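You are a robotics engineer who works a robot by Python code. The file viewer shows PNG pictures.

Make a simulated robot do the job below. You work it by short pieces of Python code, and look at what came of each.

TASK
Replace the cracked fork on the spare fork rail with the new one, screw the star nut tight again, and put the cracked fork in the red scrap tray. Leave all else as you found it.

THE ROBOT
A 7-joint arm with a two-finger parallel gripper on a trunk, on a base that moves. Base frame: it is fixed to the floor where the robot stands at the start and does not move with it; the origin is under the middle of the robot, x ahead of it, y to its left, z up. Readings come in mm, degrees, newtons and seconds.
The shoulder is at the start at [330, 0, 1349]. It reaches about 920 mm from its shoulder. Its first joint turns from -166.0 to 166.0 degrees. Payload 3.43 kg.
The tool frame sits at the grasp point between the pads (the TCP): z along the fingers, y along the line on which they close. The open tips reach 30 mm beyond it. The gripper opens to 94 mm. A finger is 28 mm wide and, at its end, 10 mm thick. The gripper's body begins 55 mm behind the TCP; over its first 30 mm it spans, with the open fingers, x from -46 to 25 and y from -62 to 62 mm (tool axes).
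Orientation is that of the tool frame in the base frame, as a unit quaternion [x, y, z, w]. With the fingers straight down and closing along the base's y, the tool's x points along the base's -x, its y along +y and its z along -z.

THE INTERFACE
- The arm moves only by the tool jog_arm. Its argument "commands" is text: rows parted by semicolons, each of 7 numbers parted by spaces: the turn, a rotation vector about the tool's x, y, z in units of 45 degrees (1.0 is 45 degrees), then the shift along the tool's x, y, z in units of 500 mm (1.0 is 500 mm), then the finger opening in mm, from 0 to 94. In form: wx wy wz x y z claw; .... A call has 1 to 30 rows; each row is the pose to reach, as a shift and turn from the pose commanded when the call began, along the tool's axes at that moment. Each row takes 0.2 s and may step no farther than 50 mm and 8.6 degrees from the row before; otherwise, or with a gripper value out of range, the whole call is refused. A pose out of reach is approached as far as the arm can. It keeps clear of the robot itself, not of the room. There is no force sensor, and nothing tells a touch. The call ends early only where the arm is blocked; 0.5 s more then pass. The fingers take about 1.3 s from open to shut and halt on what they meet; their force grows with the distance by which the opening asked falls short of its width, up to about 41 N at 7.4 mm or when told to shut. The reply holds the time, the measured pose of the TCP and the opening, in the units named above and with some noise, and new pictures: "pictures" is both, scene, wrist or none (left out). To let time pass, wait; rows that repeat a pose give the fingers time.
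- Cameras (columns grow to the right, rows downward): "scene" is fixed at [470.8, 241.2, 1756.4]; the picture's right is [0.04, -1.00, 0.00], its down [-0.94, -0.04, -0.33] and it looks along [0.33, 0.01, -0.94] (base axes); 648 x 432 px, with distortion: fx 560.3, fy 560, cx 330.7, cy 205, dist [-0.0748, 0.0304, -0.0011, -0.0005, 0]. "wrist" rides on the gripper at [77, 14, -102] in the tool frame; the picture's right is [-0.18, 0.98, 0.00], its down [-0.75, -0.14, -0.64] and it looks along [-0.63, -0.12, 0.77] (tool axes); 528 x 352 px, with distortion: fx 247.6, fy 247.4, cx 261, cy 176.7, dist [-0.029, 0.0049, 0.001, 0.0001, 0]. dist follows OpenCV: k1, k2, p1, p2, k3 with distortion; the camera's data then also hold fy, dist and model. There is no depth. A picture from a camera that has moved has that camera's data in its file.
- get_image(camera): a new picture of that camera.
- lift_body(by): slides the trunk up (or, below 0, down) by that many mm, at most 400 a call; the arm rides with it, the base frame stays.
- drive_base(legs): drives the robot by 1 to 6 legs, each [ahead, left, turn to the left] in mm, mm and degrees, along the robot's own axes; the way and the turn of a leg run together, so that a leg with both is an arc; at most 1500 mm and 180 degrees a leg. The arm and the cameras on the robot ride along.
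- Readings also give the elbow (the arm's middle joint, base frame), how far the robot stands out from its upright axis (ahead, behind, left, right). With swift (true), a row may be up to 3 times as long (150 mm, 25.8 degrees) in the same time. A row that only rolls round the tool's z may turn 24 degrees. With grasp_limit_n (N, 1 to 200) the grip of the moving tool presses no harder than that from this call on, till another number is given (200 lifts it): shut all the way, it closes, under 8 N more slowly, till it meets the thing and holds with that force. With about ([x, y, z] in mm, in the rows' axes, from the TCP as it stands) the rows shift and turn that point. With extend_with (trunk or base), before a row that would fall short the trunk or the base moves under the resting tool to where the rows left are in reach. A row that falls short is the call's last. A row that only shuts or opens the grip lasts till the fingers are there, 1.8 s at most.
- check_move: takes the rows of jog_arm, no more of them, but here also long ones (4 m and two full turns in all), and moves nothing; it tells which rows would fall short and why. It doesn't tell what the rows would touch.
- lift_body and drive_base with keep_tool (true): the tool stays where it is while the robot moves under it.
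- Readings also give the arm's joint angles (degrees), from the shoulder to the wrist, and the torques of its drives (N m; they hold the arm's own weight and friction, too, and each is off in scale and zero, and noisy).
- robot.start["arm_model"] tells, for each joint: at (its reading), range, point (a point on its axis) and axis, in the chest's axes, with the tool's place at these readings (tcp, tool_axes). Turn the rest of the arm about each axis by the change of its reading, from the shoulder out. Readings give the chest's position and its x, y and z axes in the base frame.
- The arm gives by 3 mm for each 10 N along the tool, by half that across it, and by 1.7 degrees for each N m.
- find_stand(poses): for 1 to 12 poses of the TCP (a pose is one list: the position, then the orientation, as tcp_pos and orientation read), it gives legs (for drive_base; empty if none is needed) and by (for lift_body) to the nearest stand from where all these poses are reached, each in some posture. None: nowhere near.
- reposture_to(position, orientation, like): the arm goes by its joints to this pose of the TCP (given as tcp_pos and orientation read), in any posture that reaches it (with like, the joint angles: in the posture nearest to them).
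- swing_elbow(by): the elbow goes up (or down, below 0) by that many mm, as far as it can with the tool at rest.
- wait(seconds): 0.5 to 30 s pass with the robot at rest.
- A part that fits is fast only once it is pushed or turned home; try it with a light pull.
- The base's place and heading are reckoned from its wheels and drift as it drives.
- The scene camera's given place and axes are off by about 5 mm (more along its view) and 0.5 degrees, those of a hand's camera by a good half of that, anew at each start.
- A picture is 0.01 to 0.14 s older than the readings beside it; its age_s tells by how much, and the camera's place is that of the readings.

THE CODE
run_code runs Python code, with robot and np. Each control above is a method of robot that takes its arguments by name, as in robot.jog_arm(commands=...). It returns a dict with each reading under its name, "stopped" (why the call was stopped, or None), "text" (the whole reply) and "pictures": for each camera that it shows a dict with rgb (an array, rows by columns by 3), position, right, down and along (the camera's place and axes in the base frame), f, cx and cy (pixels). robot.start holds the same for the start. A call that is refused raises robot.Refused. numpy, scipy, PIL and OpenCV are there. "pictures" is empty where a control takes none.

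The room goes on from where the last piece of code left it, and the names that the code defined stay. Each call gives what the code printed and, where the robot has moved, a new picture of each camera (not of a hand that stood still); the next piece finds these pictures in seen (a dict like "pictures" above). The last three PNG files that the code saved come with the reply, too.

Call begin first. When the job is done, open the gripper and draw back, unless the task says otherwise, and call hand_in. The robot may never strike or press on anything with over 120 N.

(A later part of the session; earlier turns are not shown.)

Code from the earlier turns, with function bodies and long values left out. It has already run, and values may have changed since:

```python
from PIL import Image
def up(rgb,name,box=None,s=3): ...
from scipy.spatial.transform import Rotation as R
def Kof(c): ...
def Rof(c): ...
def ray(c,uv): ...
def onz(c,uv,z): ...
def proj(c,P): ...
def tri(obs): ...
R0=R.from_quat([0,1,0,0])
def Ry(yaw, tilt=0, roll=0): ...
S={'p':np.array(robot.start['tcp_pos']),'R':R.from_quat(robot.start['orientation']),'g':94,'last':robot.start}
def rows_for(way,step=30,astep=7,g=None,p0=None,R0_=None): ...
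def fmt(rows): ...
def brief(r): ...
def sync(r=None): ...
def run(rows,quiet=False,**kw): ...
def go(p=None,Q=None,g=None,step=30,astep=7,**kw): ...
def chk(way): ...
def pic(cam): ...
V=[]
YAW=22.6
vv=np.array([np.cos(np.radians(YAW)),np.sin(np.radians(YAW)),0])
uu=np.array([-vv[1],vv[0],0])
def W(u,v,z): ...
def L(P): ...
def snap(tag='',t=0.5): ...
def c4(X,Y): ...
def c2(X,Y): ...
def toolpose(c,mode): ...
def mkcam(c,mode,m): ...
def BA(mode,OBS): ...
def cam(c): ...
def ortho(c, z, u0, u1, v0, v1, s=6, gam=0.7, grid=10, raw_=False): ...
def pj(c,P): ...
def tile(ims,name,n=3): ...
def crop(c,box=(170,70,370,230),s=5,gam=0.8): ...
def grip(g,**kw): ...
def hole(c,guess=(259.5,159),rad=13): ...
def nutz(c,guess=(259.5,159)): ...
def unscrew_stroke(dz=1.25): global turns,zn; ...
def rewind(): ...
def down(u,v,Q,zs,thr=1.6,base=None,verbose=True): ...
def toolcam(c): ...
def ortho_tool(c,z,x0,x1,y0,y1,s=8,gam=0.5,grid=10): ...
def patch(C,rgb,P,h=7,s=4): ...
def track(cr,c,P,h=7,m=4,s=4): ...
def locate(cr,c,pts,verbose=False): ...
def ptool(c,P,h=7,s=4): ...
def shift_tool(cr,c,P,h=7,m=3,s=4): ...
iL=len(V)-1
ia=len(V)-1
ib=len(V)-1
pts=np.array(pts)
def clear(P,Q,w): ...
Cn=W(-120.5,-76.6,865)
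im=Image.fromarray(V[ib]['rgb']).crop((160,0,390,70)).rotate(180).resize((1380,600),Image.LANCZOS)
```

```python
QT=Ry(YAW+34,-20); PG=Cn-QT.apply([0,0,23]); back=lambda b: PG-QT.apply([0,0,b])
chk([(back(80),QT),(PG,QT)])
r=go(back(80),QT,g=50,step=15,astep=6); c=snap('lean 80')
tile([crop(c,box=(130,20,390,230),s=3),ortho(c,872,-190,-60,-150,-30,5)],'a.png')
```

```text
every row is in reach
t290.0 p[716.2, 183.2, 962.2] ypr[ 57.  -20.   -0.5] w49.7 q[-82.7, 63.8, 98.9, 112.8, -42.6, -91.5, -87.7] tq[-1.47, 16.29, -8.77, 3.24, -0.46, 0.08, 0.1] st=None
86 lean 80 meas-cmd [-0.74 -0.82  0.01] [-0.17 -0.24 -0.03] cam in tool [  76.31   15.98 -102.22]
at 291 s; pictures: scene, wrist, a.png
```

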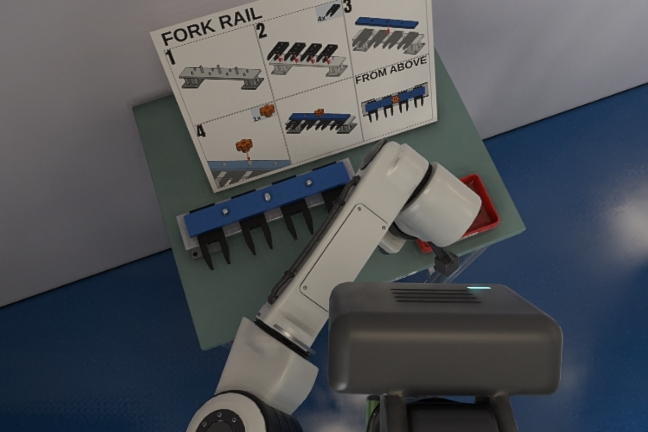

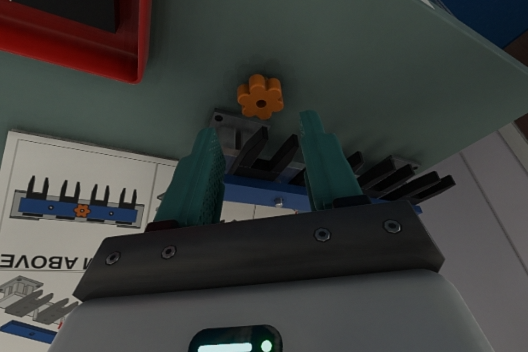

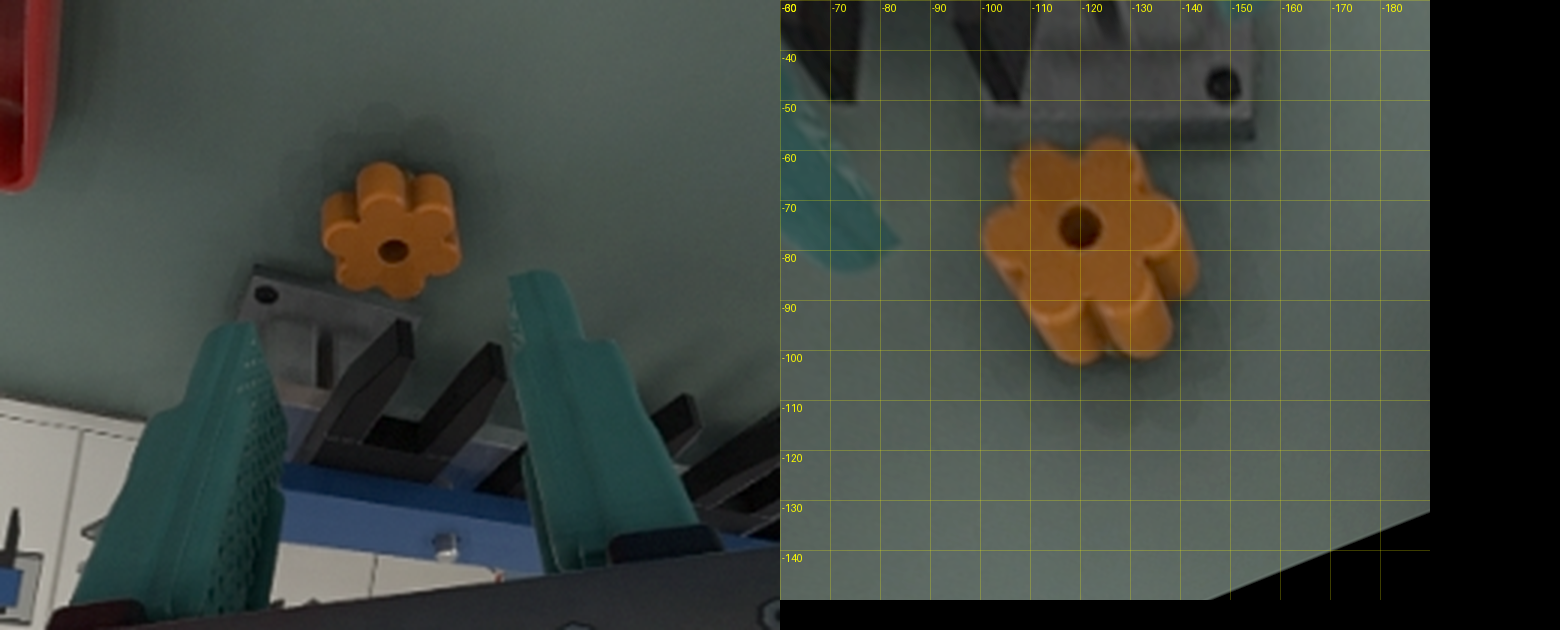

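```python
ims=[]
for b in (60,45,30,15,6,0):
    r=go(back(b),QT,step=5,quiet=True); e=np.array(r['tcp_pos'])-S['p']; print(b,e,r['joint torques'],r['gripper_width'])
    if b in (30,0): c=snap('lean %d'%b); ims.append(crop(c,box=(130,40,390,230),s=3))
    if e[2]>2.5: print('touch'); break
tile(ims,'a.png')
```

```text
60 [-2.6   0.77 -0.59] [-1.1, 15.38, -8.34, 3.74, -0.4, 0.1, 0.03] 49.7
45 [-2.33  0.99  0.7 ] [-0.97, 15.02, -8.76, 3.1, -0.35, 0.18, 0.08] 49.7
30 [-2.55  0.8  -0.  ] [-0.92, 15.41, -8.7, 3.55, -0.37, 0.02, 0.03] 49.7
87 lean 30 meas-cmd [-2.45  0.9   0.1 ] [-0.24 -0.15  0.07] cam in tool [  77.33   14.85 -101.61]
15 [-1.37  1.42  0.09] [-0.79, 15.27, -8.6, 3.77, -0.38, 0.06, -0.08] 49.7
6 [-1.87  0.35 -0.75] [-1.12, 15.51, -8.06, 4.14, -0.42, 0.05, 0.04] 49.7
0 [-3.2  -0.46 -0.61] [-0.97, 15.01, -8.45, 3.31, -0.33, 0.06, 0.0] 49.7
88 lean 0 meas-cmd [-3.2  -0.66 -0.51] [-0.25 -0.17  0.23] cam in tool [  75.95   13.7  -102.94]
at 297 s; pictures: scene, wrist, a.png
```

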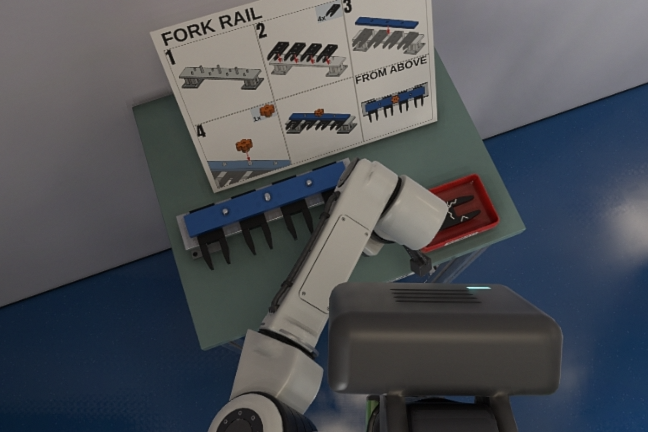

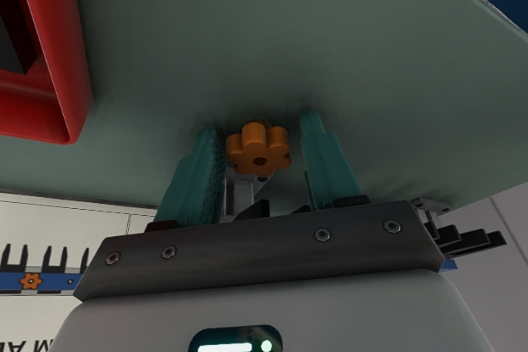

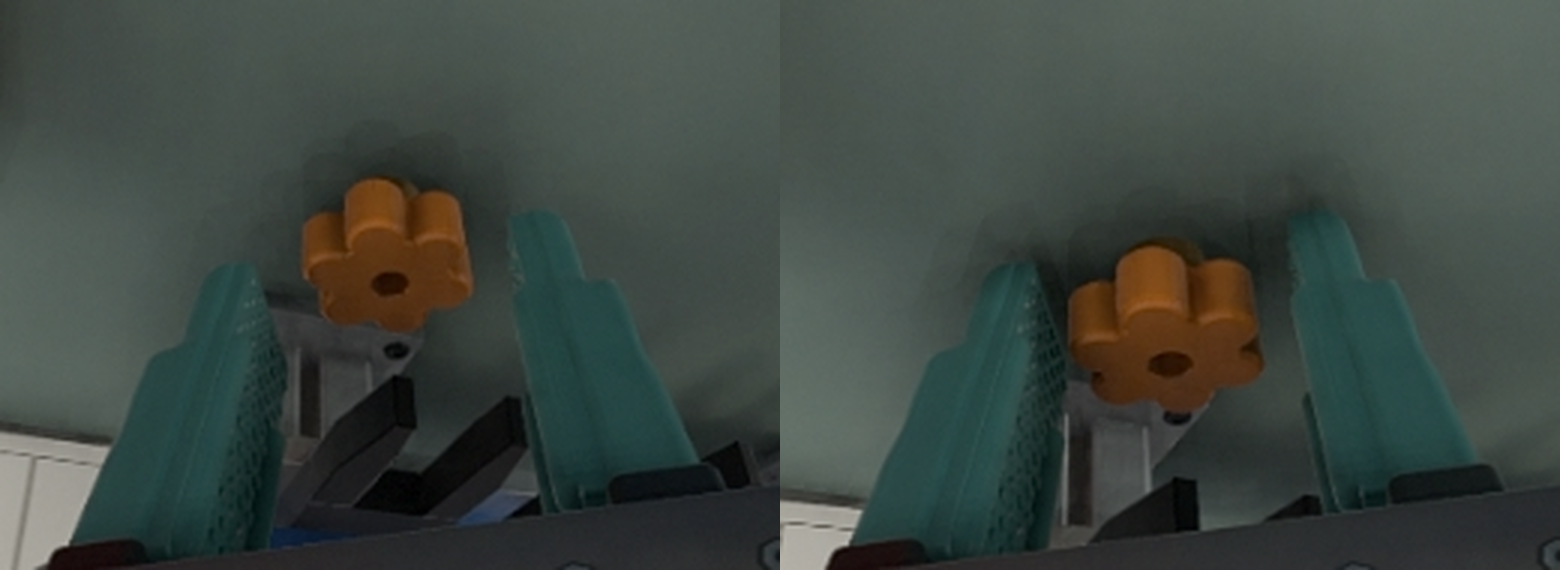

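```python
r=grip(0); c=snap('lean closed'); im1=crop(c,box=(130,40,390,230),s=3)
dxy=-0.559*uu-0.829*vv
r=go(PG+[0,0,5]+dxy*2,QT,step=2)
P2=PG+dxy*60
r=go(P2+[0,0,5],QT,step=8)
for dz in (2,0.5,-1,-2):
    r=go(P2+[0,0,dz],QT,step=2,quiet=True); e=np.array(r['tcp_pos'])-S['p']; print(dz,e,r['joint torques'])
    if e[2]>1.2 and dz<1: break
go(P2+[0,0,-0.3],QT); grip(41); grip(52); c=snap('lean released'); im2=crop(c,box=(130,40,390,230),s=3)
r=go(P2-QT.apply([0,0,50]),QT,step=8)
Cn2=Cn+dxy*60; l=L(Cn2)
r=go(W(l[0],l[1],935),Ry(YAW+34),astep=5); c=snap('nut upright pre')
tile([im1,im2],'a.png'); ortho(c,872,l[0]-40,l[0]+40,l[1]-40,l[1]+40,9).save('b.png'); print(l)
```

```text
t298.2 p[729.5, 206.3, 886.3] ypr[ 56.9 -19.9  -0.3] w35.1 q[-82.5, 59.4, 103.3, 101.3, -37.4, -81.5, -83.2] tq[-0.95, 15.63, -8.49, 3.98, -0.43, 0.03, 0.0] st=None
89 lean closed meas-cmd [-2.8  -0.46 -0.31] [-0.25 -0.17  0.23] cam in tool [  75.87   13.76 -102.91]
t299.6 p[729.0, 205.7, 891.1] ypr[ 56.9 -19.9  -0.3] w35.1 q[-82.6, 59.6, 103.1, 102.1, -37.7, -82.1, -83.4] tq[-0.9, 15.91, -8.86, 4.49, -0.53, -0.04, 0.02] st=None
t301.5 p[698.0, 157.2, 891.4] ypr[ 56.8 -20.   -0.5] w35.1 q[-83.6, 57.8, 106.9, 110.9, -34.2, -87.3, -90.5] tq[-1.02, 13.71, -8.02, 4.28, -0.34, -0.09, -0.02] st=None
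2 [-2.27  1.42 -0.31] [-0.66, 13.67, -8.08, 4.2, -0.35, 0.01, 0.02]
0.5 [-1.57  1.12 -0.11] [-0.82, 13.52, -7.98, 4.13, -0.31, 0.0, -0.06]
-1 [-1.67  1.42  0.59] [-0.94, 12.97, -7.48, 4.37, -0.37, -0.01, -0.13]
-2 [-1.67  1.42  1.59] [-0.71, 12.34, -6.94, 2.62, -0.29, 0.15, 0.13]
t303.7 p[697.7, 156.2, 887.2] ypr[ 56.8 -20.   -0.2] w35.1 q[-83.5, 57.4, 107.2, 110.2, -33.7, -87.0, -90.5] tq[-0.3, 13.18, -7.44, 3.79, -0.5, -0.05, 0.04] st=None
t304.5 p[695.8, 155.3, 886.1] ypr[ 56.8 -20.   -0.2] w40.9 q[-83.6, 57.4, 107.4, 110.3, -33.6, -86.9, -90.5] tq[-0.95, 13.55, -8.02, 3.88, -0.41, -0.04, 0.0] st=None
t305.3 p[696.1, 155.6, 886.4] ypr[ 56.8 -20.   -0.2] w52.1 q[-83.6, 57.4, 107.3, 110.3, -33.6, -87.0, -90.4] tq[-0.52, 13.34, -7.79, 4.35, -0.39, -0.07, 0.02] st=None
90 lean released meas-cmd [-3.27 -1.18  0.09] [-0.19 -0.25  0.06] cam in tool [  74.95   15.19 -102.67]
t307.9 p[686.9, 142.4, 933.6] ypr[ 56.8 -20.   -0.3] w52.1 q[-83.1, 59.7, 104.1, 117.6, -37.0, -93.8, -93.1] tq[-0.53, 14.27, -8.19, 3.86, -0.51, -0.05, 0.03] st=None
t309.1 p[702.6, 162.9, 935.5] ypr[56.7  0.1  0.1] w52.1 q[-83.0, 59.4, 96.4, 102.1, -59.0, -90.8, -77.3] tq[-0.62, 16.01, -8.6, 4.06, -0.92, -0.13, -0.04] st=None
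91 nut upright pre meas-cmd [-0.9   0.05  0.7 ] [ 0.   -0.    0.12] cam in tool [  76.94   15.53 -103.7 ]
[-154.04 -126.34  865.  ]
at 310 s; pictures: scene, wrist, a.png, b.png
```

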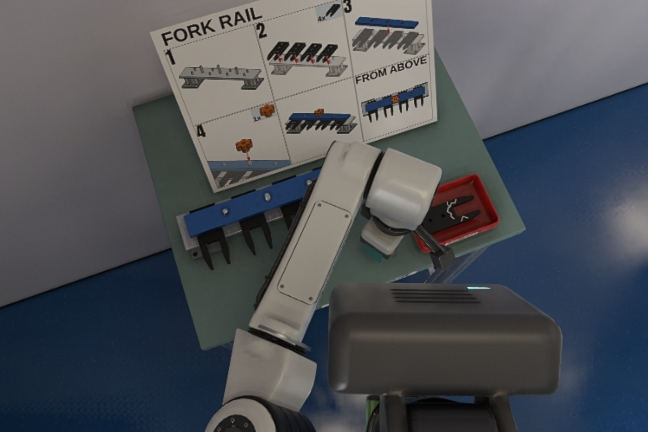

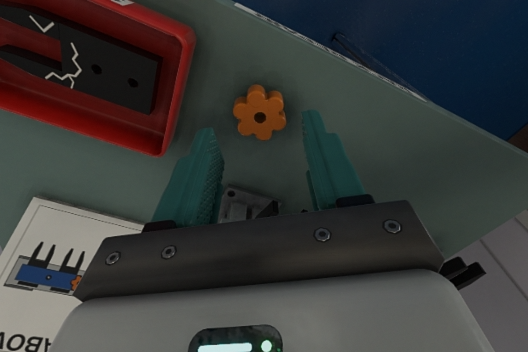

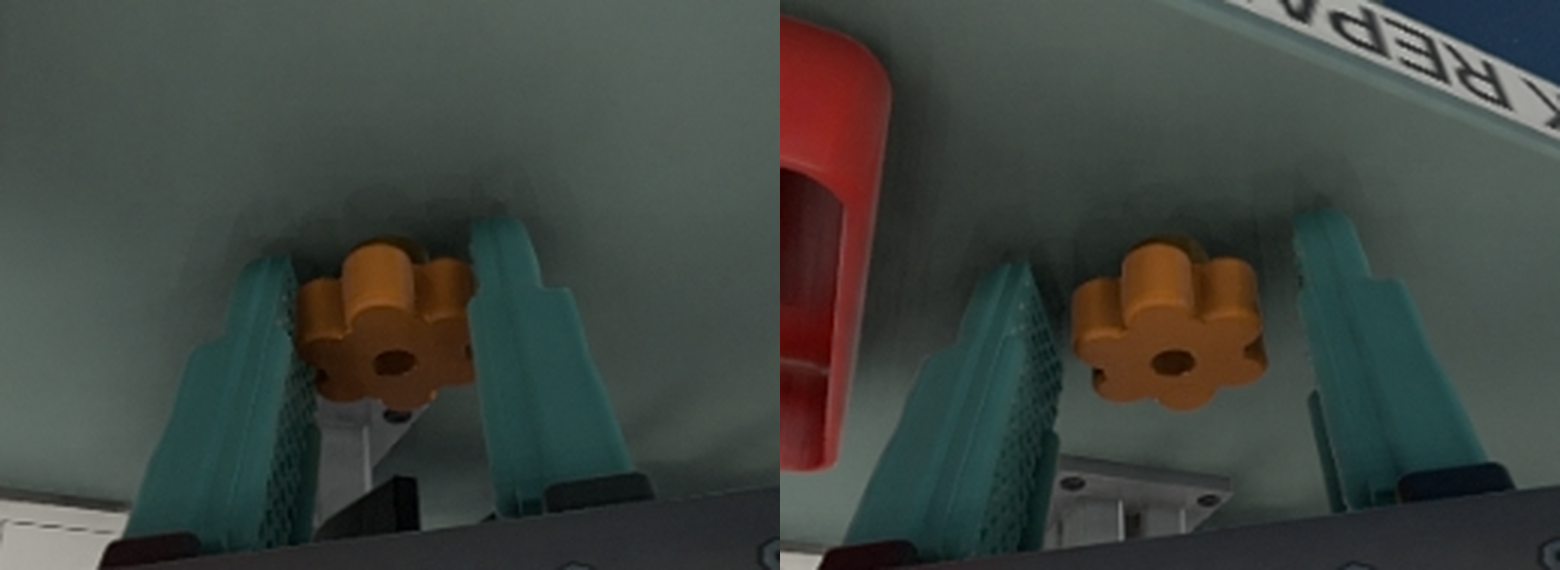

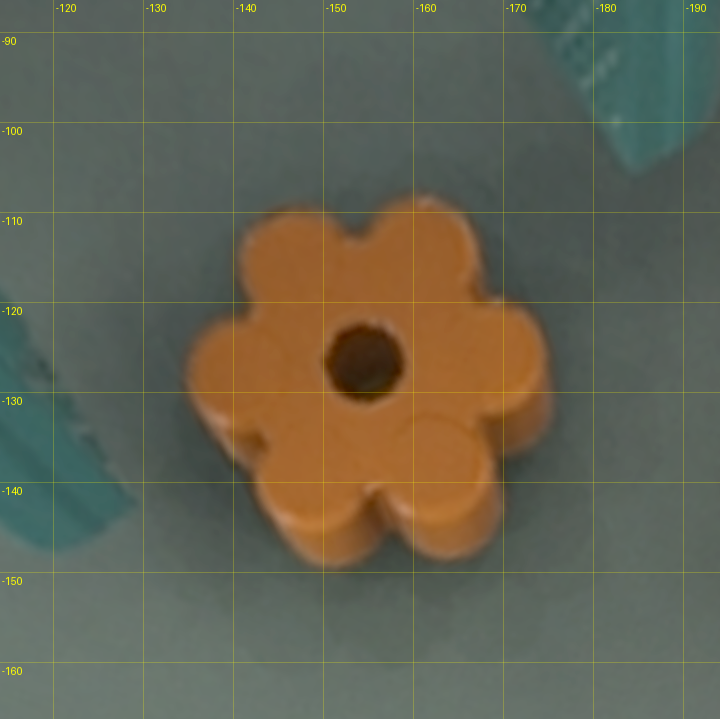

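```python
QU=Ry(YAW+34)
r=go(W(-154.5,-126.7,895),QU,step=10)
r=go(W(-154.5,-126.7,884.8),QU,step=4); c=snap('nut regrip open'); print(hole(c),hole(V[20]))
tile([ortho_tool(V[i],12.5,-30,30,-35,35,8,0.8) for i in (20,-1)],'a.png')
```

```text
t311.0 p[701.6, 163.1, 894.2] ypr[56.7  0.   0. ] w52.1 q[-83.4, 56.3, 99.0, 98.3, -55.5, -87.2, -75.2] tq[-0.46, 14.78, -8.2, 4.48, -0.81, -0.04, -0.02] st=None
t312.1 p[702.4, 163.8, 884.5] ypr[56.7  0.   0. ] w52.1 q[-83.4, 55.5, 99.6, 97.1, -54.6, -86.2, -74.6] tq[-0.12, 14.71, -8.5, 4.49, -0.77, -0.1, -0.06] st=None
92 nut regrip open meas-cmd [-1.14  0.61 -0.2 ] [0.   0.   0.12] cam in tool [  77.95   14.15 -103.3 ]
(array([259.82, 159.31]), array([12.37, 15.82])) (array([259.65, 158.72]), array([12.85, 15.94]))
at 313 s; pictures: scene, wrist, a.png
```

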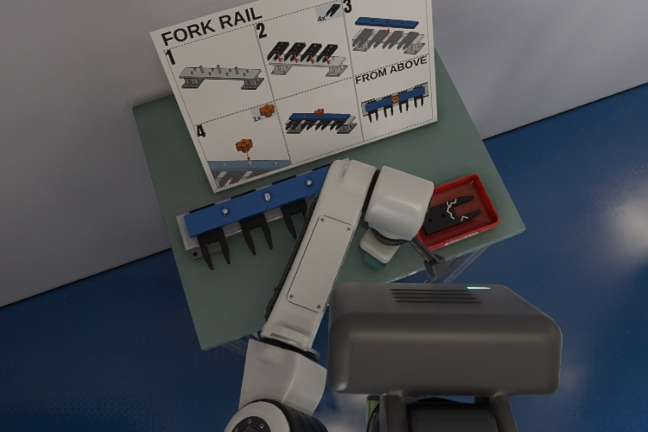

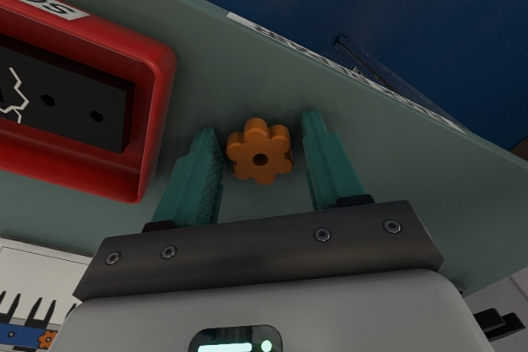

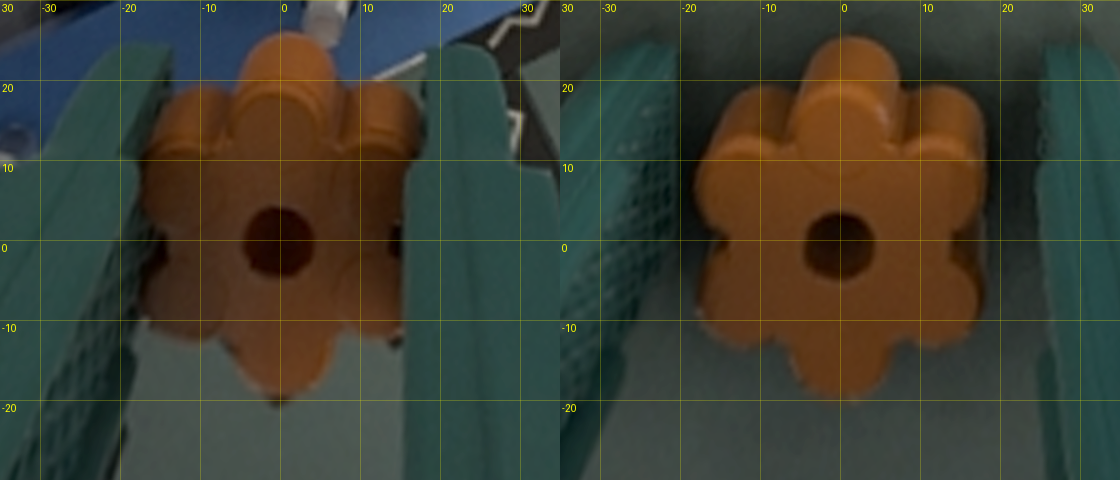

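```python
r=grip(0)
r=go(W(-154.5,-126.7,895),QU,step=4)
r=go(W(-154.5,-126.7,1000),QU,step=15)
r=go(W(0,0,1000),QU,step=20); c=snap('nut back 34'); print(hole(c)); i34=len(V)-1
r=go(W(0,0,1000),Ry(YAW+154),astep=10); c=snap('nut back 154'); print(hole(c))
tile([crop(V[i],box=(130,20,390,230),s=3) for i in (21,i34,20,-1)],'a.png',2)
NP=[W(*x) for x in [(-70.7,0,923),(70.7,0,923),(0,0,922),(-91,-76,906),(-119,-76,906),(-105,-34,906),(97,29,851),(141,29,851),(-14,26,904),(14,26,904),(-56,26,904),(56,26,904)]]
print(locate(V[20],c,NP,True)); print(locate(V[20],V[19],NP,True)); print(locate(V[20],V[15],NP,True)); print(locate(V[20],V[13],NP,True))
```

```text
t313.8 p[702.6, 163.7, 885.0] ypr[56.7  0.   0.2] w35.1 q[-83.4, 55.5, 99.5, 97.1, -54.7, -86.3, -74.6] tq[-1.03, 15.24, -7.81, 3.89, -0.75, 0.06, 0.04] st=None
t314.9 p[701.4, 163.4, 895.5] ypr[56.7  0.   0. ] w35.1 q[-83.5, 56.1, 98.8, 98.3, -55.3, -87.4, -75.0] tq[-0.77, 16.12, -8.57, 4.39, -1.0, -0.11, -0.08] st=None
t316.7 p[701.2, 162.1, 1001.6] ypr[56.7  0.   0. ] w35.1 q[-82.1, 63.4, 90.6, 107.2, -64.4, -97.1, -80.4] tq[-0.53, 16.47, -9.02, 2.72, -0.92, -0.11, 0.03] st=None
t319.1 p[759.1, 354.6, 999.2] ypr[56.7  0.1  0.1] w35.1 q[-79.6, 68.9, 83.2, 72.2, -68.0, -89.9, -48.1] tq[-1.09, 22.54, -8.9, 3.38, -0.86, 0.06, -0.1] st=None
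93 nut back 34 meas-cmd [-2.24  0.39 -0.8 ] [0.05 0.16 0.12] cam in tool [  77.46   13.37 -103.9 ]
(array([259.61, 158.79]), array([13.06, 15.94]))
t322.5 p[759.8, 354.8, 1000.4] ypr[176.7  -0.1  -0.2] w35.1 q[-78.3, 61.2, 70.8, 73.5, -56.5, -98.1, -164.4] tq[-0.74, 21.56, -8.59, 4.13, -0.93, -0.06, -0.04] st=None
94 nut back 154 meas-cmd [-0.94  0.49  0.  ] [0.12 0.11 0.08] cam in tool [  75.51   13.43 -103.38]
(array([259.68, 158.69]), array([12.81, 15.84]))
[0.98 0.94 0.98 1.   1.   1.   0.98 0.98 0.99 0.99 0.99 0.99] [ 0.1  0.1 -0.2 -0.2 -0.  -0.2 -0.1  0.1 -0.2 -0.   0.9 -0.7  0.1  0.   0.1  0.1  0.2  0.4 -0.2 -0.1 -0.1  0.2 -0.2 -0.   0.1 -0.1  0. ]
(array([ 0.  , -0.35,  0.57,  0.06, -0.06,  0.02]), 12, np.float64(0.27051002912097527))
[0.97 0.99 1.   1.   0.95 0.97 0.98 0.98 0.99 0.99] [-0.   0.1 -0.1 -0.  -0.1 -0.   0.4 -0.4 -0.1  0.   0.   0.   0.1 -0.3 -0.5  0.5  0.2  0.7  0.1 -0.3 -0.2  0.1  0. ]
(array([-0.11,  0.18, -0.35, -0.14,  0.04,  0.  ]), 10, np.float64(0.26939011751617786))
[0.97 0.99 0.99 1.   0.94 0.98 0.98 0.99 0.99] [-0.1  0.2 -0.2 -0.1  0.  -0.   1.5 -1.1 -0.  -0.1 -0.1 -0.3 -0.8  0.7  0.1  0.9  0.2 -0.3 -0.2 -0.6  0.2]
(array([-0.63,  0.2 , -2.25, -0.12, -0.33,  0.2 ]), 9, np.float64(0.5347436537933475))
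[0.97 0.99 0.99 1.   0.95 0.96 0.98 0.98 0.99 0.99] [-0.1  0.2 -0.1 -0.  -0.1  0.   0.7 -0.7 -0.1 -0.1  0.   0.  -0.  -0.3 -0.8  0.6  0.2  0.8  0.3 -0.4 -0.2 -0.3 -0. ]
(array([-0.32, -0.45, -0.69, -0.09, -0.17, -0.04]), 10, np.float64(0.3758870432129452))
at 323 s; pictures: scene, wrist, a.png
```

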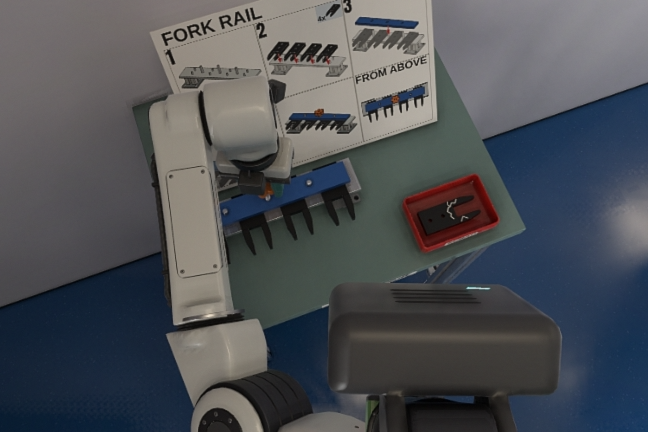

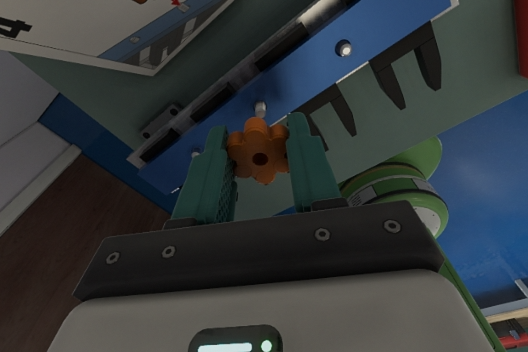

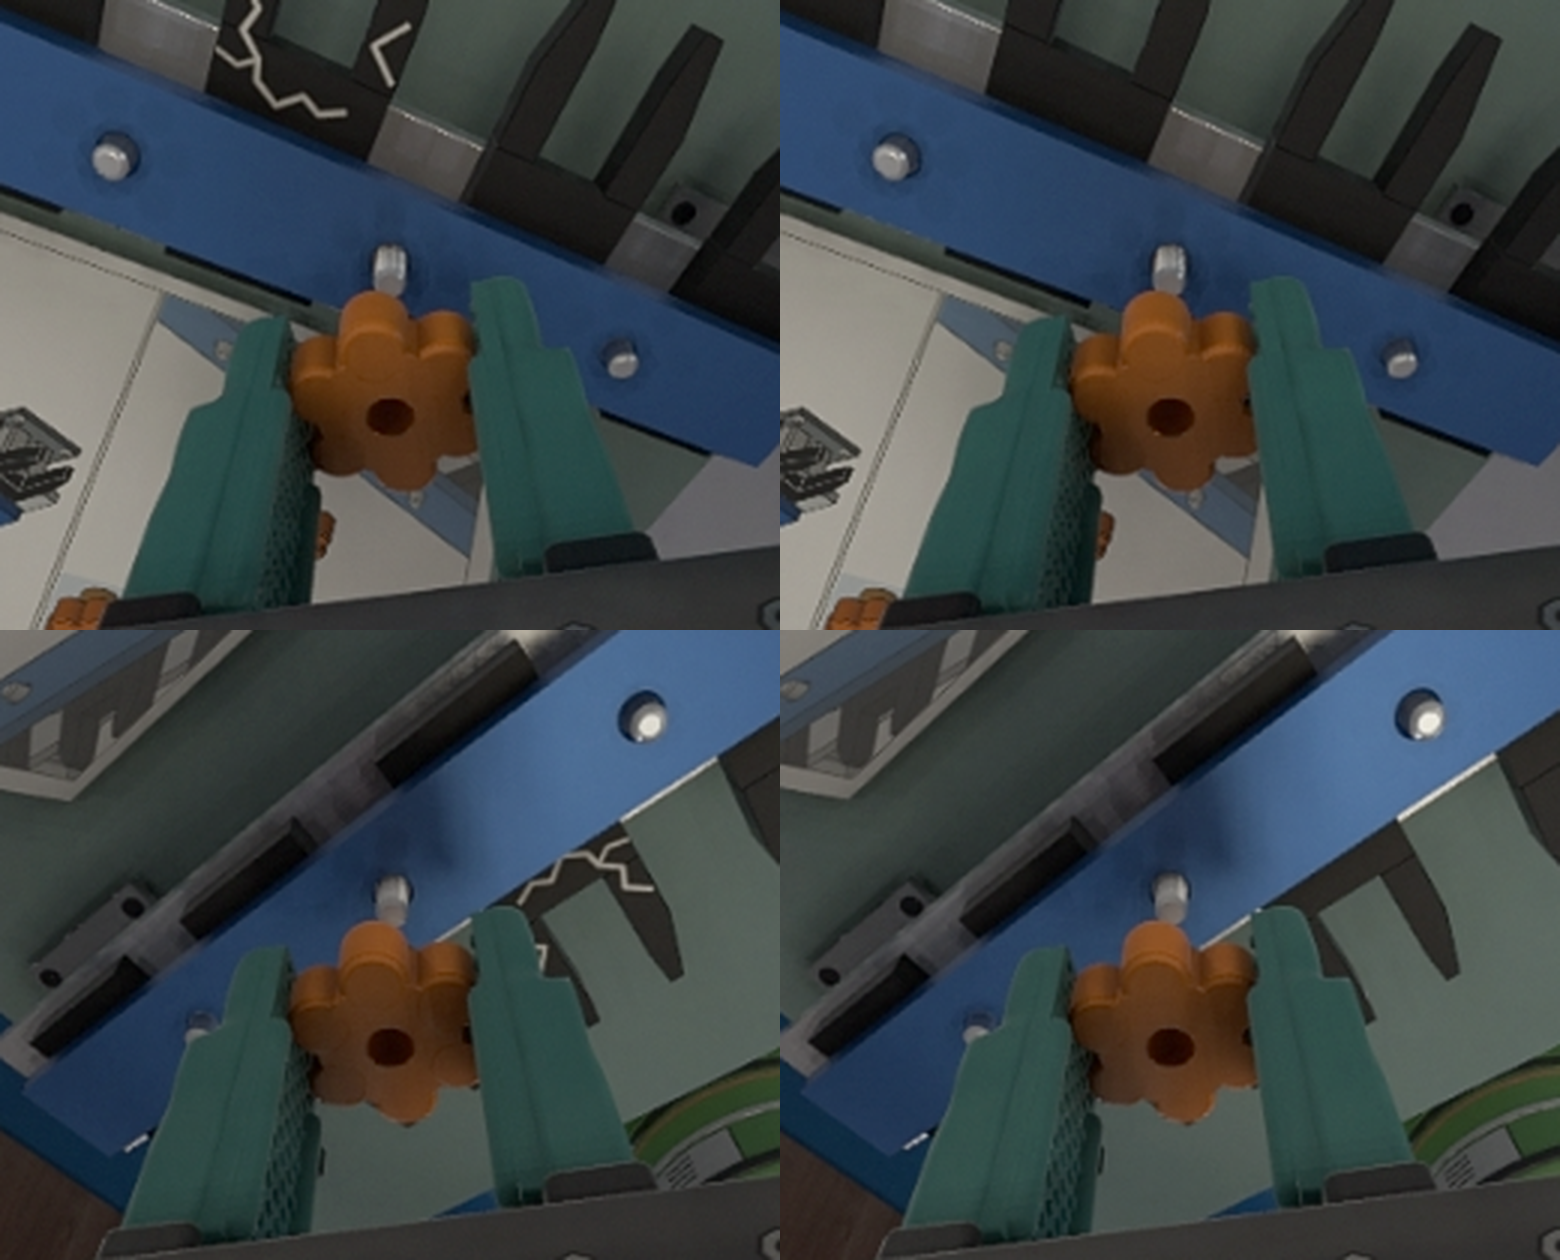

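```python
QS=Ry(YAW+154)
r=go(W(0,0,974),QS,step=6)
for z in (970,968,966,964,962.5,961,959.5):
    r=go(W(0,0,z),QS,step=2,quiet=True); c=snap('nut on')
    x,n,e=locate(V[19],c,NP); print('   z',z,'pos',np.array([0,0,z])+x[:3],n,'tq',S['last']['joint torques'],hole(c)[0])
    if x[2]>2.0: print('held up'); break
```

```text
t324.3 p[758.8, 354.4, 974.4] ypr[176.6  -0.1   0.1] w35.1 q[-78.3, 59.7, 72.3, 71.5, -55.5, -95.2, -163.4] tq[-0.61, 21.62, -8.1, 4.6, -0.85, 0.06, 0.03] st=None
95 nut on meas-cmd [-0.74  0.59  0.4 ] [ 0.    0.11 -0.04] cam in tool [  76.61   16.23 -102.45]
   z 970 pos [ -0.16   0.22 970.93] 12 tq [-0.6, 21.95, -8.02, 4.21, -0.88, 0.02, -0.01] [259.73 158.69]
96 nut on meas-cmd [-1.44  1.19  0.2 ] [-0.11  0.12 -0.04] cam in tool [  76.87   15.82 -103.02]
   z 968 pos [  0.15   0.04 968.63] 12 tq [-0.5, 21.78, -8.61, 4.21, -0.91, -0.05, 0.01] [259.73 158.67]
97 nut on meas-cmd [-0.44  1.19 -0.3 ] [-0.11  0.12 -0.04] cam in tool [  76.16   15.56 -103.02]
   z 966 pos [  0.19   0.22 967.04] 12 tq [-0.63, 21.36, -8.21, 4.18, -0.81, 0.1, -0.01] [259.75 158.68]
98 nut on meas-cmd [-2.14  0.59 -0.4 ] [-0.11  0.12 -0.04] cam in tool [  78.16   13.94 -103.22]
   z 964 pos [ -0.64  -0.02 964.57] 12 tq [-0.9, 22.12, -8.44, 4.49, -0.85, 0.06, 0.01] [259.75 158.66]
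99 nut on meas-cmd [-1.34  0.49 -0.2 ] [-0.   -0.    0.08] cam in tool [  76.43   15.5  -102.7 ]
   z 962.5 pos [ -0.38  -0.05 962.59] 12 tq [-0.99, 21.3, -7.75, 4.06, -0.9, -0.61, 0.0] [259.68 158.54]
100 nut on meas-cmd [-1.34  0.59  1.3 ] [-0.11  0.    0.08] cam in tool [  76.43   15.7  -102.66]
   z 961 pos [ -0.38   0.01 962.8 ] 12 tq [-1.38, 20.34, -6.68, 3.24, -0.57, -0.5, -0.01] [259.71 158.57]
101 nut on meas-cmd [-1.34  0.59  2.8 ] [-0.11  0.    0.08] cam in tool [  76.33   15.71 -102.66]
   z 959.5 pos [ -0.33   0.03 962.67] 12 tq [-1.97, 18.48, -6.3, 3.15, -0.42, -0.51, -0.04] [259.69 158.55]
held up
at 332 s; pictures: scene, wrist
```

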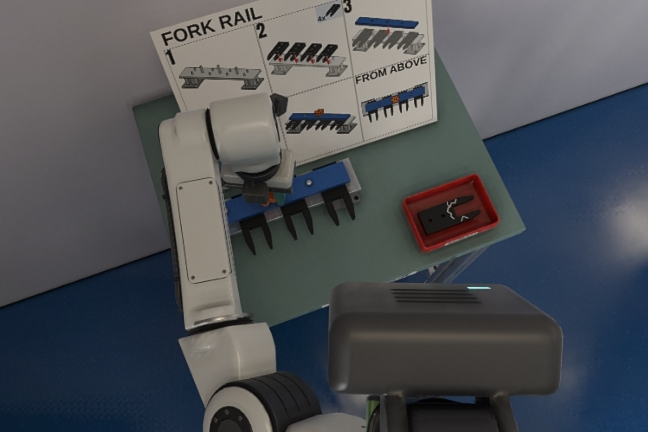

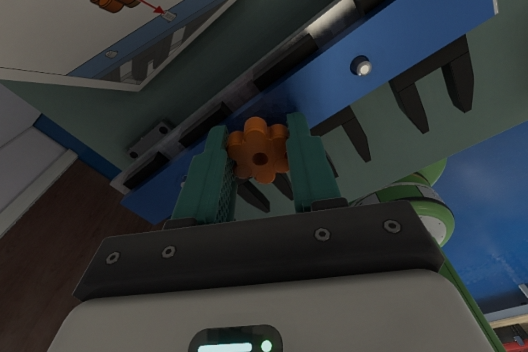

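```python
zn=960.8; tin=0
go(W(0,0,zn),QS,quiet=True)
def yawerr(r): return np.degrees((R.from_quat(r['orientation'])*S['R'].inv()).as_rotvec())[2]
def screw_stroke(total=300,inc=60,lim=0.45):
    global zn,tin
    a=0
    while a<total:
        a+=inc; tin+=inc; zn-=1.25*inc/300
        r=go(W(0,0,zn),Ry(YAW+154-a),astep=10,quiet=True)
        print('in',tin,'zn %.1f'%zn,'z',r['tcp_pos'][2],'yawerr %.1f'%yawerr(r),'w',r['gripper_width'],r['joint torques'])
        if abs(r['joint torques'][6])>lim or r['stopped']: print('tight?'); return False
    return True
screw_stroke()
r=robot.wait(seconds=0.5); z0=r['tcp_pos'][2]
go(W(0,0,zn+4.5),S['R'],step=1.5,quiet=True); r=robot.wait(seconds=0.5); print('pull',z0,r['tcp_pos'][2],S['p'][2],r['joint torques'])
go(W(0,0,zn+1),S['R'],quiet=True); c=snap('screw 1'); print(hole(c))
```

```text
in 60 zn 960.5 z 962.1 yawerr 0.1 w 35.1 [-0.63, 21.23, -7.75, 3.29, -0.69, 0.42, 0.03]
in 120 zn 960.3 z 962.0 yawerr -0.3 w 35.1 [-1.05, 21.93, -7.91, 2.34, -0.15, 0.51, 0.07]
in 180 zn 960.0 z 962.9 yawerr 0.1 w 35.1 [0.67, 21.34, -8.4, 1.86, -0.53, 0.76, 0.07]
in 240 zn 959.8 z 962.7 yawerr 0.2 w 35.1 [0.29, 20.24, -7.54, 2.19, -0.95, 0.0, 0.03]
in 300 zn 959.5 z 960.8 yawerr 0.3 w 35.1 [0.05, 20.47, -7.38, 1.21, -0.9, -0.08, 0.01]
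pull 960.8 960.8 964.05 [0.27, 24.25, -11.19, 2.27, -1.64, -0.3, -0.02]
102 screw 1 meas-cmd [-1.24 -0.41  0.25] [ 0.16 -0.05  0.27] cam in tool [  78.61   14.   -102.4 ]
(array([259.95, 158.42]), array([13.06, 15.82]))
at 343 s; pictures: scene, wrist
```

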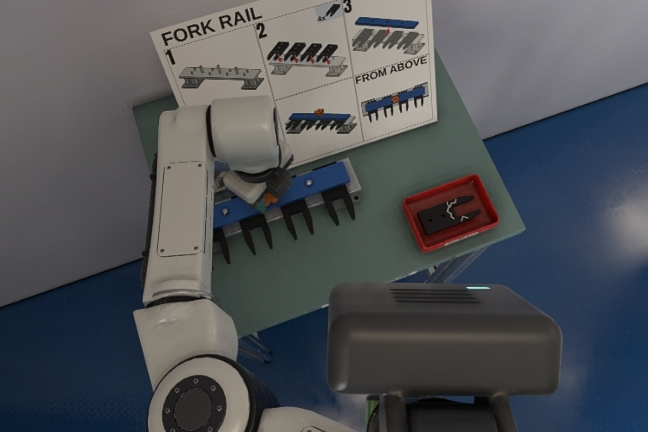

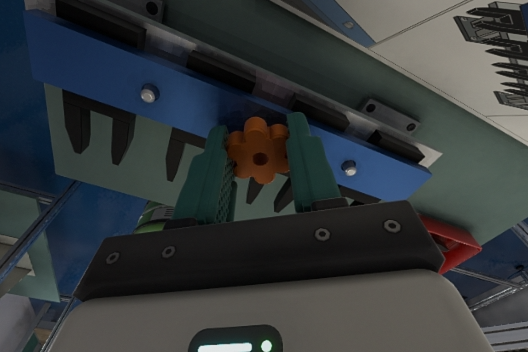

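```python
zn=960.6
def rewind_in():
    go(W(0,0,zn),S['R'],quiet=True); grip(56,quiet=True)
    a0=(S['R']*R0.inv()).as_euler('ZYX',degrees=True)[0]-YAW
    if a0<-175: a0+=360
    if a0<0: go(W(0,0,zn),Ry(YAW+4),astep=22,quiet=True)
    go(W(0,0,zn),Ry(YAW+154),astep=22,quiet=True)
    c=snap('open in %d'%tin); print(nutz(c)); 
    r=grip(0,quiet=True); print('w',r['gripper_width']); return c
for k in range(2):
    rewind_in()
    if not screw_stroke(): break
c=snap('screw'); crop(c,s=4).save('a.png')
```

```text
103 open in 300 meas-cmd [-3.14  0.39  0.1 ] [-0.   -0.   -0.15] cam in tool [  78.65   12.85 -103.4 ]
(array([259.67, 157.95]), array([12.77, 15.85]), array([  0.02,   0.08, 947.76]))
w 35.4
in 360 zn 960.4 z 960.1 yawerr 0.1 w 35.4 [-0.31, 22.44, -8.65, 3.31, -0.94, 0.22, 0.0]
in 420 zn 960.1 z 959.7 yawerr -0.1 w 35.4 [-0.31, 23.44, -9.63, 2.78, -0.88, 0.15, 0.08]
in 480 zn 959.9 z 959.5 yawerr -0.0 w 35.4 [-0.71, 23.44, -10.09, 2.04, -0.91, 0.22, -0.06]
in 540 zn 959.6 z 959.3 yawerr -0.0 w 35.4 [-0.92, 23.49, -10.03, 1.72, -0.85, 0.23, -0.02]
in 600 zn 959.4 z 959.6 yawerr -0.1 w 35.4 [-1.1, 23.44, -10.25, 0.68, -0.82, 0.22, 0.04]
104 open in 600 meas-cmd [-1.64 -0.21 -0.05] [ 0.    0.11 -0.15] cam in tool [  77.12   14.14 -102.95]
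(array([259.15, 159.18]), array([12.59, 15.98]), array([  0.1 ,   0.36, 947.71]))
w 35.1
in 660 zn 959.1 z 959.3 yawerr -0.0 w 35.1 [-0.13, 22.71, -8.62, 4.24, -1.05, 0.04, 0.02]
in 720 zn 958.9 z 959.3 yawerr 0.0 w 35.1 [-1.08, 22.24, -8.9, 2.99, -0.5, 0.31, -0.01]
in 780 zn 958.6 z 958.8 yawerr -0.2 w 35.1 [-0.27, 22.93, -10.64, 1.94, -0.79, 0.97, 0.02]
in 840 zn 958.4 z 958.1 yawerr -0.1 w 35.1 [0.6, 22.48, -9.49, 2.36, -1.14, -0.04, 0.02]
in 900 zn 958.1 z 959.5 yawerr -0.0 w 35.1 [-0.36, 22.37, -8.93, 2.24, -1.49, -0.61, 0.06]
105 screw meas-cmd [-3.04  1.89  1.4 ] [-0.1  -0.05 -0.04] cam in tool [  77.02   15.89 -102.65]
at 373 s; pictures: scene, wrist, a.png
```

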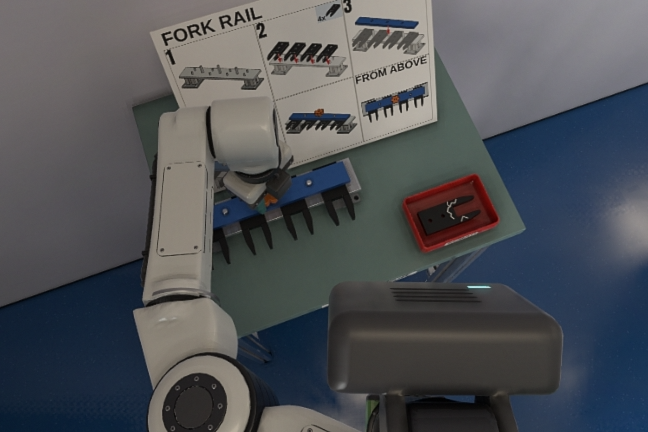

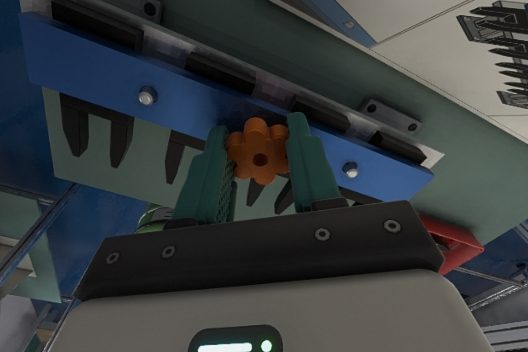

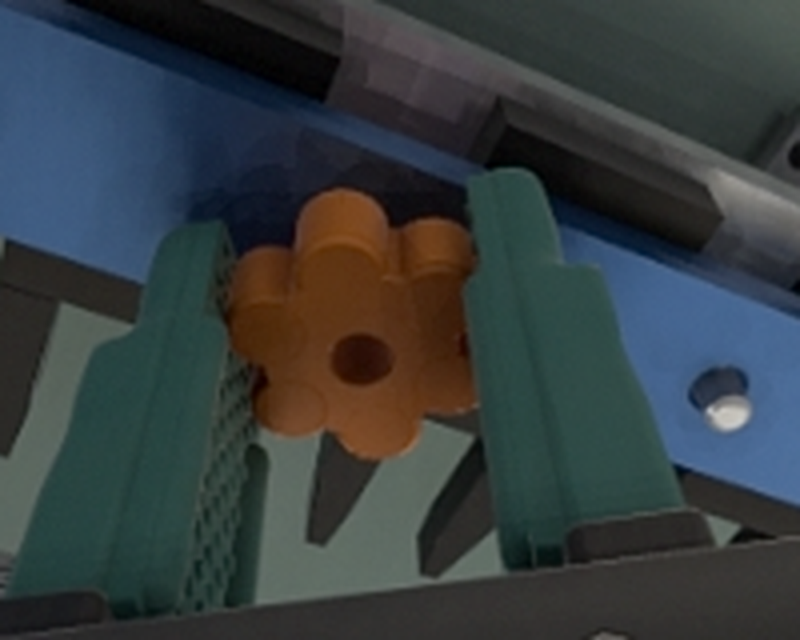

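```python
rewind_in()
ok=screw_stroke(inc=20,lim=0.3)
if ok:
    rewind_in(); ok=screw_stroke(inc=15,lim=0.3)
c=snap('screw'); crop(c,s=4).save('a.png')
```

```text
106 open in 900 meas-cmd [-2.94  1.79  1.3 ] [-0.11  0.12  0.08] cam in tool [  78.88   16.45 -101.92]
(array([260.72, 158.45]), array([12.82, 15.63]), array([ -0.13,  -0.5 , 945.75]))
w 34.9
in 920 zn 958.0 z 959.5 yawerr 0.1 w 34.9 [-0.87, 21.47, -8.23, 3.78, -0.84, 0.26, 0.07]
in 940 zn 957.9 z 959.5 yawerr -0.0 w 34.9 [-0.66, 21.44, -8.08, 3.66, -0.82, 0.23, 0.03]
in 960 zn 957.8 z 959.4 yawerr -0.1 w 34.9 [-0.57, 21.68, -8.36, 2.94, -0.77, 0.12, -0.03]
in 980 zn 957.8 z 959.3 yawerr 0.1 w 34.9 [-0.83, 22.24, -8.53, 3.23, -0.68, 0.36, 0.04]
in 1000 zn 957.7 z 959.3 yawerr 0.1 w 34.9 [-1.15, 22.08, -8.76, 3.03, -0.57, 0.28, 0.04]
in 1020 zn 957.6 z 959.2 yawerr -0.1 w 34.9 [-1.05, 22.16, -8.3, 2.23, -0.8, 0.13, 0.06]
in 1040 zn 957.5 z 959.1 yawerr -0.1 w 34.9 [-1.16, 21.6, -8.02, 1.96, -0.5, 0.35, 0.12]
in 1060 zn 957.4 z 959.1 yawerr -0.2 w 34.9 [0.16, 21.89, -9.02, 1.81, -0.57, 0.19, 0.04]
in 1080 zn 957.3 z 958.2 yawerr 0.1 w 34.9 [-0.83, 22.13, -8.95, 1.92, -0.71, 0.19, 0.02]
in 1100 zn 957.3 z 958.1 yawerr 0.1 w 34.9 [-1.27, 21.82, -9.0, 1.51, -0.63, 0.21, 0.07]
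in 1120 zn 957.2 z 958.0 yawerr -0.0 w 34.9 [-0.6, 21.27, -8.22, 1.63, -0.48, 0.15, 0.06]
in 1140 zn 957.1 z 958.0 yawerr 0.1 w 34.9 [-0.56, 21.74, -7.96, 1.51, -0.49, 0.17, 0.1]
in 1160 zn 957.0 z 957.9 yawerr -0.1 w 34.9 [-0.85, 21.67, -8.44, 0.43, -0.49, 0.19, 0.05]
in 1180 zn 956.9 z 957.8 yawerr -0.2 w 34.9 [-1.29, 21.93, -7.98, 0.73, -0.36, 0.17, 0.08]
in 1200 zn 956.8 z 957.8 yawerr -0.1 w 34.9 [-1.37, 21.52, -8.02, 0.37, -0.42, 0.26, 0.05]
107 open in 1200 meas-cmd [-1.84  0.99  0.25] [-0.   -0.   -0.04] cam in tool [  77.53   14.88 -101.5 ]
(array([260.59, 159.4 ]), array([12.78, 15.73]), array([ -0.11,  -0.43, 945.41]))
w 34.9
in 1215 zn 956.8 z 957.6 yawerr 0.1 w 34.9 [-1.96, 20.83, -7.33, 3.41, -0.72, -0.5, 0.02]
in 1230 zn 956.7 z 957.5 yawerr 0.0 w 34.9 [-2.19, 21.98, -7.95, 2.93, -0.28, 0.31, 0.03]
in 1245 zn 956.7 z 957.5 yawerr -0.1 w 34.9 [-1.1, 21.52, -8.19, 2.92, -0.67, 0.14, 0.02]
in 1260 zn 956.6 z 957.4 yawerr -0.1 w 34.9 [-0.95, 22.31, -7.94, 2.82, -0.85, 0.24, 0.03]
in 1275 zn 956.5 z 957.4 yawerr -0.2 w 34.9 [-0.87, 22.06, -8.72, 2.94, -0.69, 0.19, 0.03]
in 1290 zn 956.5 z 957.3 yawerr -0.1 w 34.9 [-0.6, 22.06, -7.99, 2.68, -0.78, 0.21, -0.02]
in 1305 zn 956.4 z 957.3 yawerr -0.2 w 34.9 [-1.46, 23.15, -8.82, 2.1, -0.31, 0.41, 0.01]
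in 1320 zn 956.3 z 957.2 yawerr -0.1 w 34.9 [-0.65, 23.3, -9.33, 1.91, -0.15, 1.09, 0.08]
in 1335 zn 956.3 z 956.5 yawerr -0.0 w 34.9 [0.32, 22.86, -9.71, 1.77, -0.51, 1.02, 0.05]
in 1350 zn 956.2 z 956.4 yawerr -0.3 w 34.9 [-0.49, 22.71, -9.18, 2.1, -0.69, 0.79, 0.01]
in 1365 zn 956.2 z 956.4 yawerr -0.1 w 34.9 [-0.35, 22.61, -9.04, 1.5, -0.66, 0.22, 0.04]
in 1380 zn 956.1 z 956.3 yawerr 0.1 w 34.9 [-0.34, 22.4, -8.99, 1.49, -0.79, 0.15, -0.08]
in 1395 zn 956.0 z 956.3 yawerr -0.1 w 34.9 [-0.64, 21.98, -8.55, 1.86, -0.71, 0.23, -0.04]
in 1410 zn 956.0 z 956.2 yawerr 0.0 w 34.9 [-0.21, 21.78, -8.03, 1.28, -0.61, 0.25, 0.03]
in 1425 zn 955.9 z 956.2 yawerr -0.1 w 34.9 [-0.8, 21.77, -7.95, 0.91, -0.47, 0.23, 0.04]
in 1440 zn 955.8 z 956.1 yawerr 0.1 w 34.9 [-0.52, 21.64, -7.58, 1.44, -0.57, 0.29, 0.08]
in 1455 zn 955.8 z 956.1 yawerr 0.3 w 34.9 [-0.88, 22.09, -7.68, 1.64, -0.47, 0.19, 0.18]
in 1470 zn 955.7 z 955.8 yawerr 0.3 w 34.9 [-0.53, 22.03, -8.28, 1.1, -0.49, 0.12, 0.24]
in 1485 zn 955.7 z 955.8 yawerr 0.3 w 34.9 [-0.43, 21.49, -8.09, 1.24, -0.41, 0.2, 0.25]
in 1500 zn 955.6 z 955.8 yawerr 0.4 w 34.9 [-0.01, 21.06, -8.05, 1.32, -0.29, 0.19, 0.28]
108 screw meas-cmd [-2.54  0.69  0.2 ] [ 0.01 -0.26  0.02] cam in tool [  77.48   15.6  -102.94]
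at 415 s; pictures: scene, wrist, a.png
```

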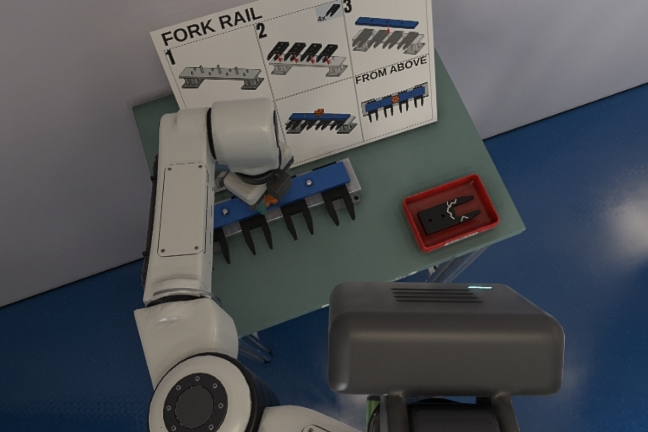

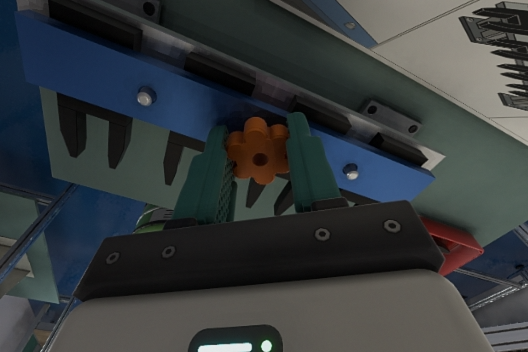

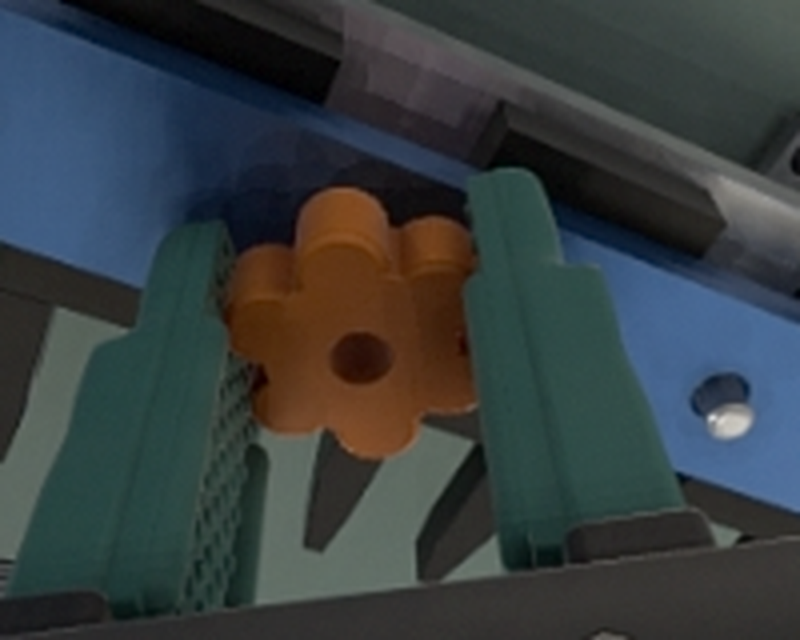

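```python
zn=956
go(W(0,0,zn),S['R'],quiet=True); grip(56,quiet=True)
go(W(0,0,zn),Ry(YAW+34),astep=20,quiet=True); c=snap('open 1500'); print(nutz(c))
r=grip(0); c=snap('closed 1500'); im1=crop(c,s=4); w0_=r['gripper_width']
for a in range(4,64,4):
    r=go(W(0,0,zn),Ry(YAW+34-a),astep=2,quiet=True)
    print(a,'z',r['tcp_pos'][2],'yawerr %.1f'%yawerr(r),'w',r['gripper_width'],r['joint torques'])
    if abs(r['joint torques'][6])>0.7 or r['gripper_width']>w0_+0.8 or r['stopped']: break
c=snap('tight'); tile([im1,crop(c,s=4)],'a.png')
```

```text
109 open 1500 meas-cmd [-1.94  0.39  0.2 ] [ -0.06  -0.2  137.65] cam in tool [  76.77   14.1  -101.45]
(array([260.22, 158.79]), array([12.99, 15.59]), array([ -0.16,   0.16, 943.98]))
t419.0 p[759.4, 354.0, 956.6] ypr[-165.7    0.     0. ] w37.6 q[-76.8, 79.4, 106.5, 67.8, -86.1, -70.8, 172.4] tq[-1.31, 22.91, -9.07, 0.06, -0.47, 0.27, -0.07] st=None
110 closed 1500 meas-cmd [-1.64 -0.01  0.6 ] [  0.     0.   137.65] cam in tool [  77.08   13.8  -102.  ]
4 z 956.6 yawerr 141.7 w 37.6 [-1.76, 23.11, -9.24, -0.75, -0.47, 0.32, 0.08]
8 z 956.6 yawerr 145.5 w 37.6 [-2.06, 23.44, -7.39, -1.4, -0.2, -0.46, 0.3]
12 z 956.6 yawerr 149.4 w 37.6 [-2.98, 24.36, -8.48, -1.69, -0.28, -0.54, 0.08]
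16 z 956.6 yawerr 153.4 w 37.6 [-2.95, 24.14, -8.31, -0.98, -0.23, -0.33, -0.04]
20 z 956.6 yawerr 157.3 w 37.6 [-3.97, 25.5, -7.42, -1.39, 0.17, -0.93, -0.04]
24 z 956.6 yawerr 161.3 w 37.6 [-4.07, 24.75, -7.41, -2.0, 0.1, -0.86, 0.05]
28 z 956.7 yawerr 164.0 w 37.5 [-4.66, 25.79, -8.78, -0.13, -0.07, -1.62, 0.2]
32 z 956.7 yawerr 168.0 w 37.5 [-4.35, 25.73, -7.59, -1.29, -0.19, -1.83, 0.15]
36 z 956.7 yawerr 172.0 w 37.5 [-5.31, 27.13, -8.05, -1.52, 0.25, -1.71, 0.17]
40 z 956.7 yawerr 175.9 w 37.5 [-6.57, 27.66, -7.87, -1.41, 0.11, -2.4, 0.02]
44 z 956.7 yawerr 179.7 w 37.2 [-6.61, 28.04, -7.59, -1.83, 0.56, -2.08, 0.23]
48 z 956.7 yawerr -176.4 w 37.2 [-6.61, 27.56, -7.82, -2.75, 0.39, -2.16, 0.22]
52 z 957.4 yawerr -172.6 w 37.2 [-7.35, 28.21, -7.95, -3.16, 0.92, -2.2, 0.19]
56 z 957.4 yawerr -168.8 w 37.2 [-7.5, 29.14, -6.97, -3.14, 0.68, -2.89, -0.02]
60 z 957.4 yawerr -164.8 w 37.2 [-8.94, 29.81, -6.86, -3.33, 0.85, -2.85, -0.03]
111 tight meas-cmd [-3.24 -0.61  1.4 ] [   1.86    1.11 -164.77] cam in tool [  77.9    13.48 -102.18]
at 428 s; pictures: scene, wrist, a.png
```

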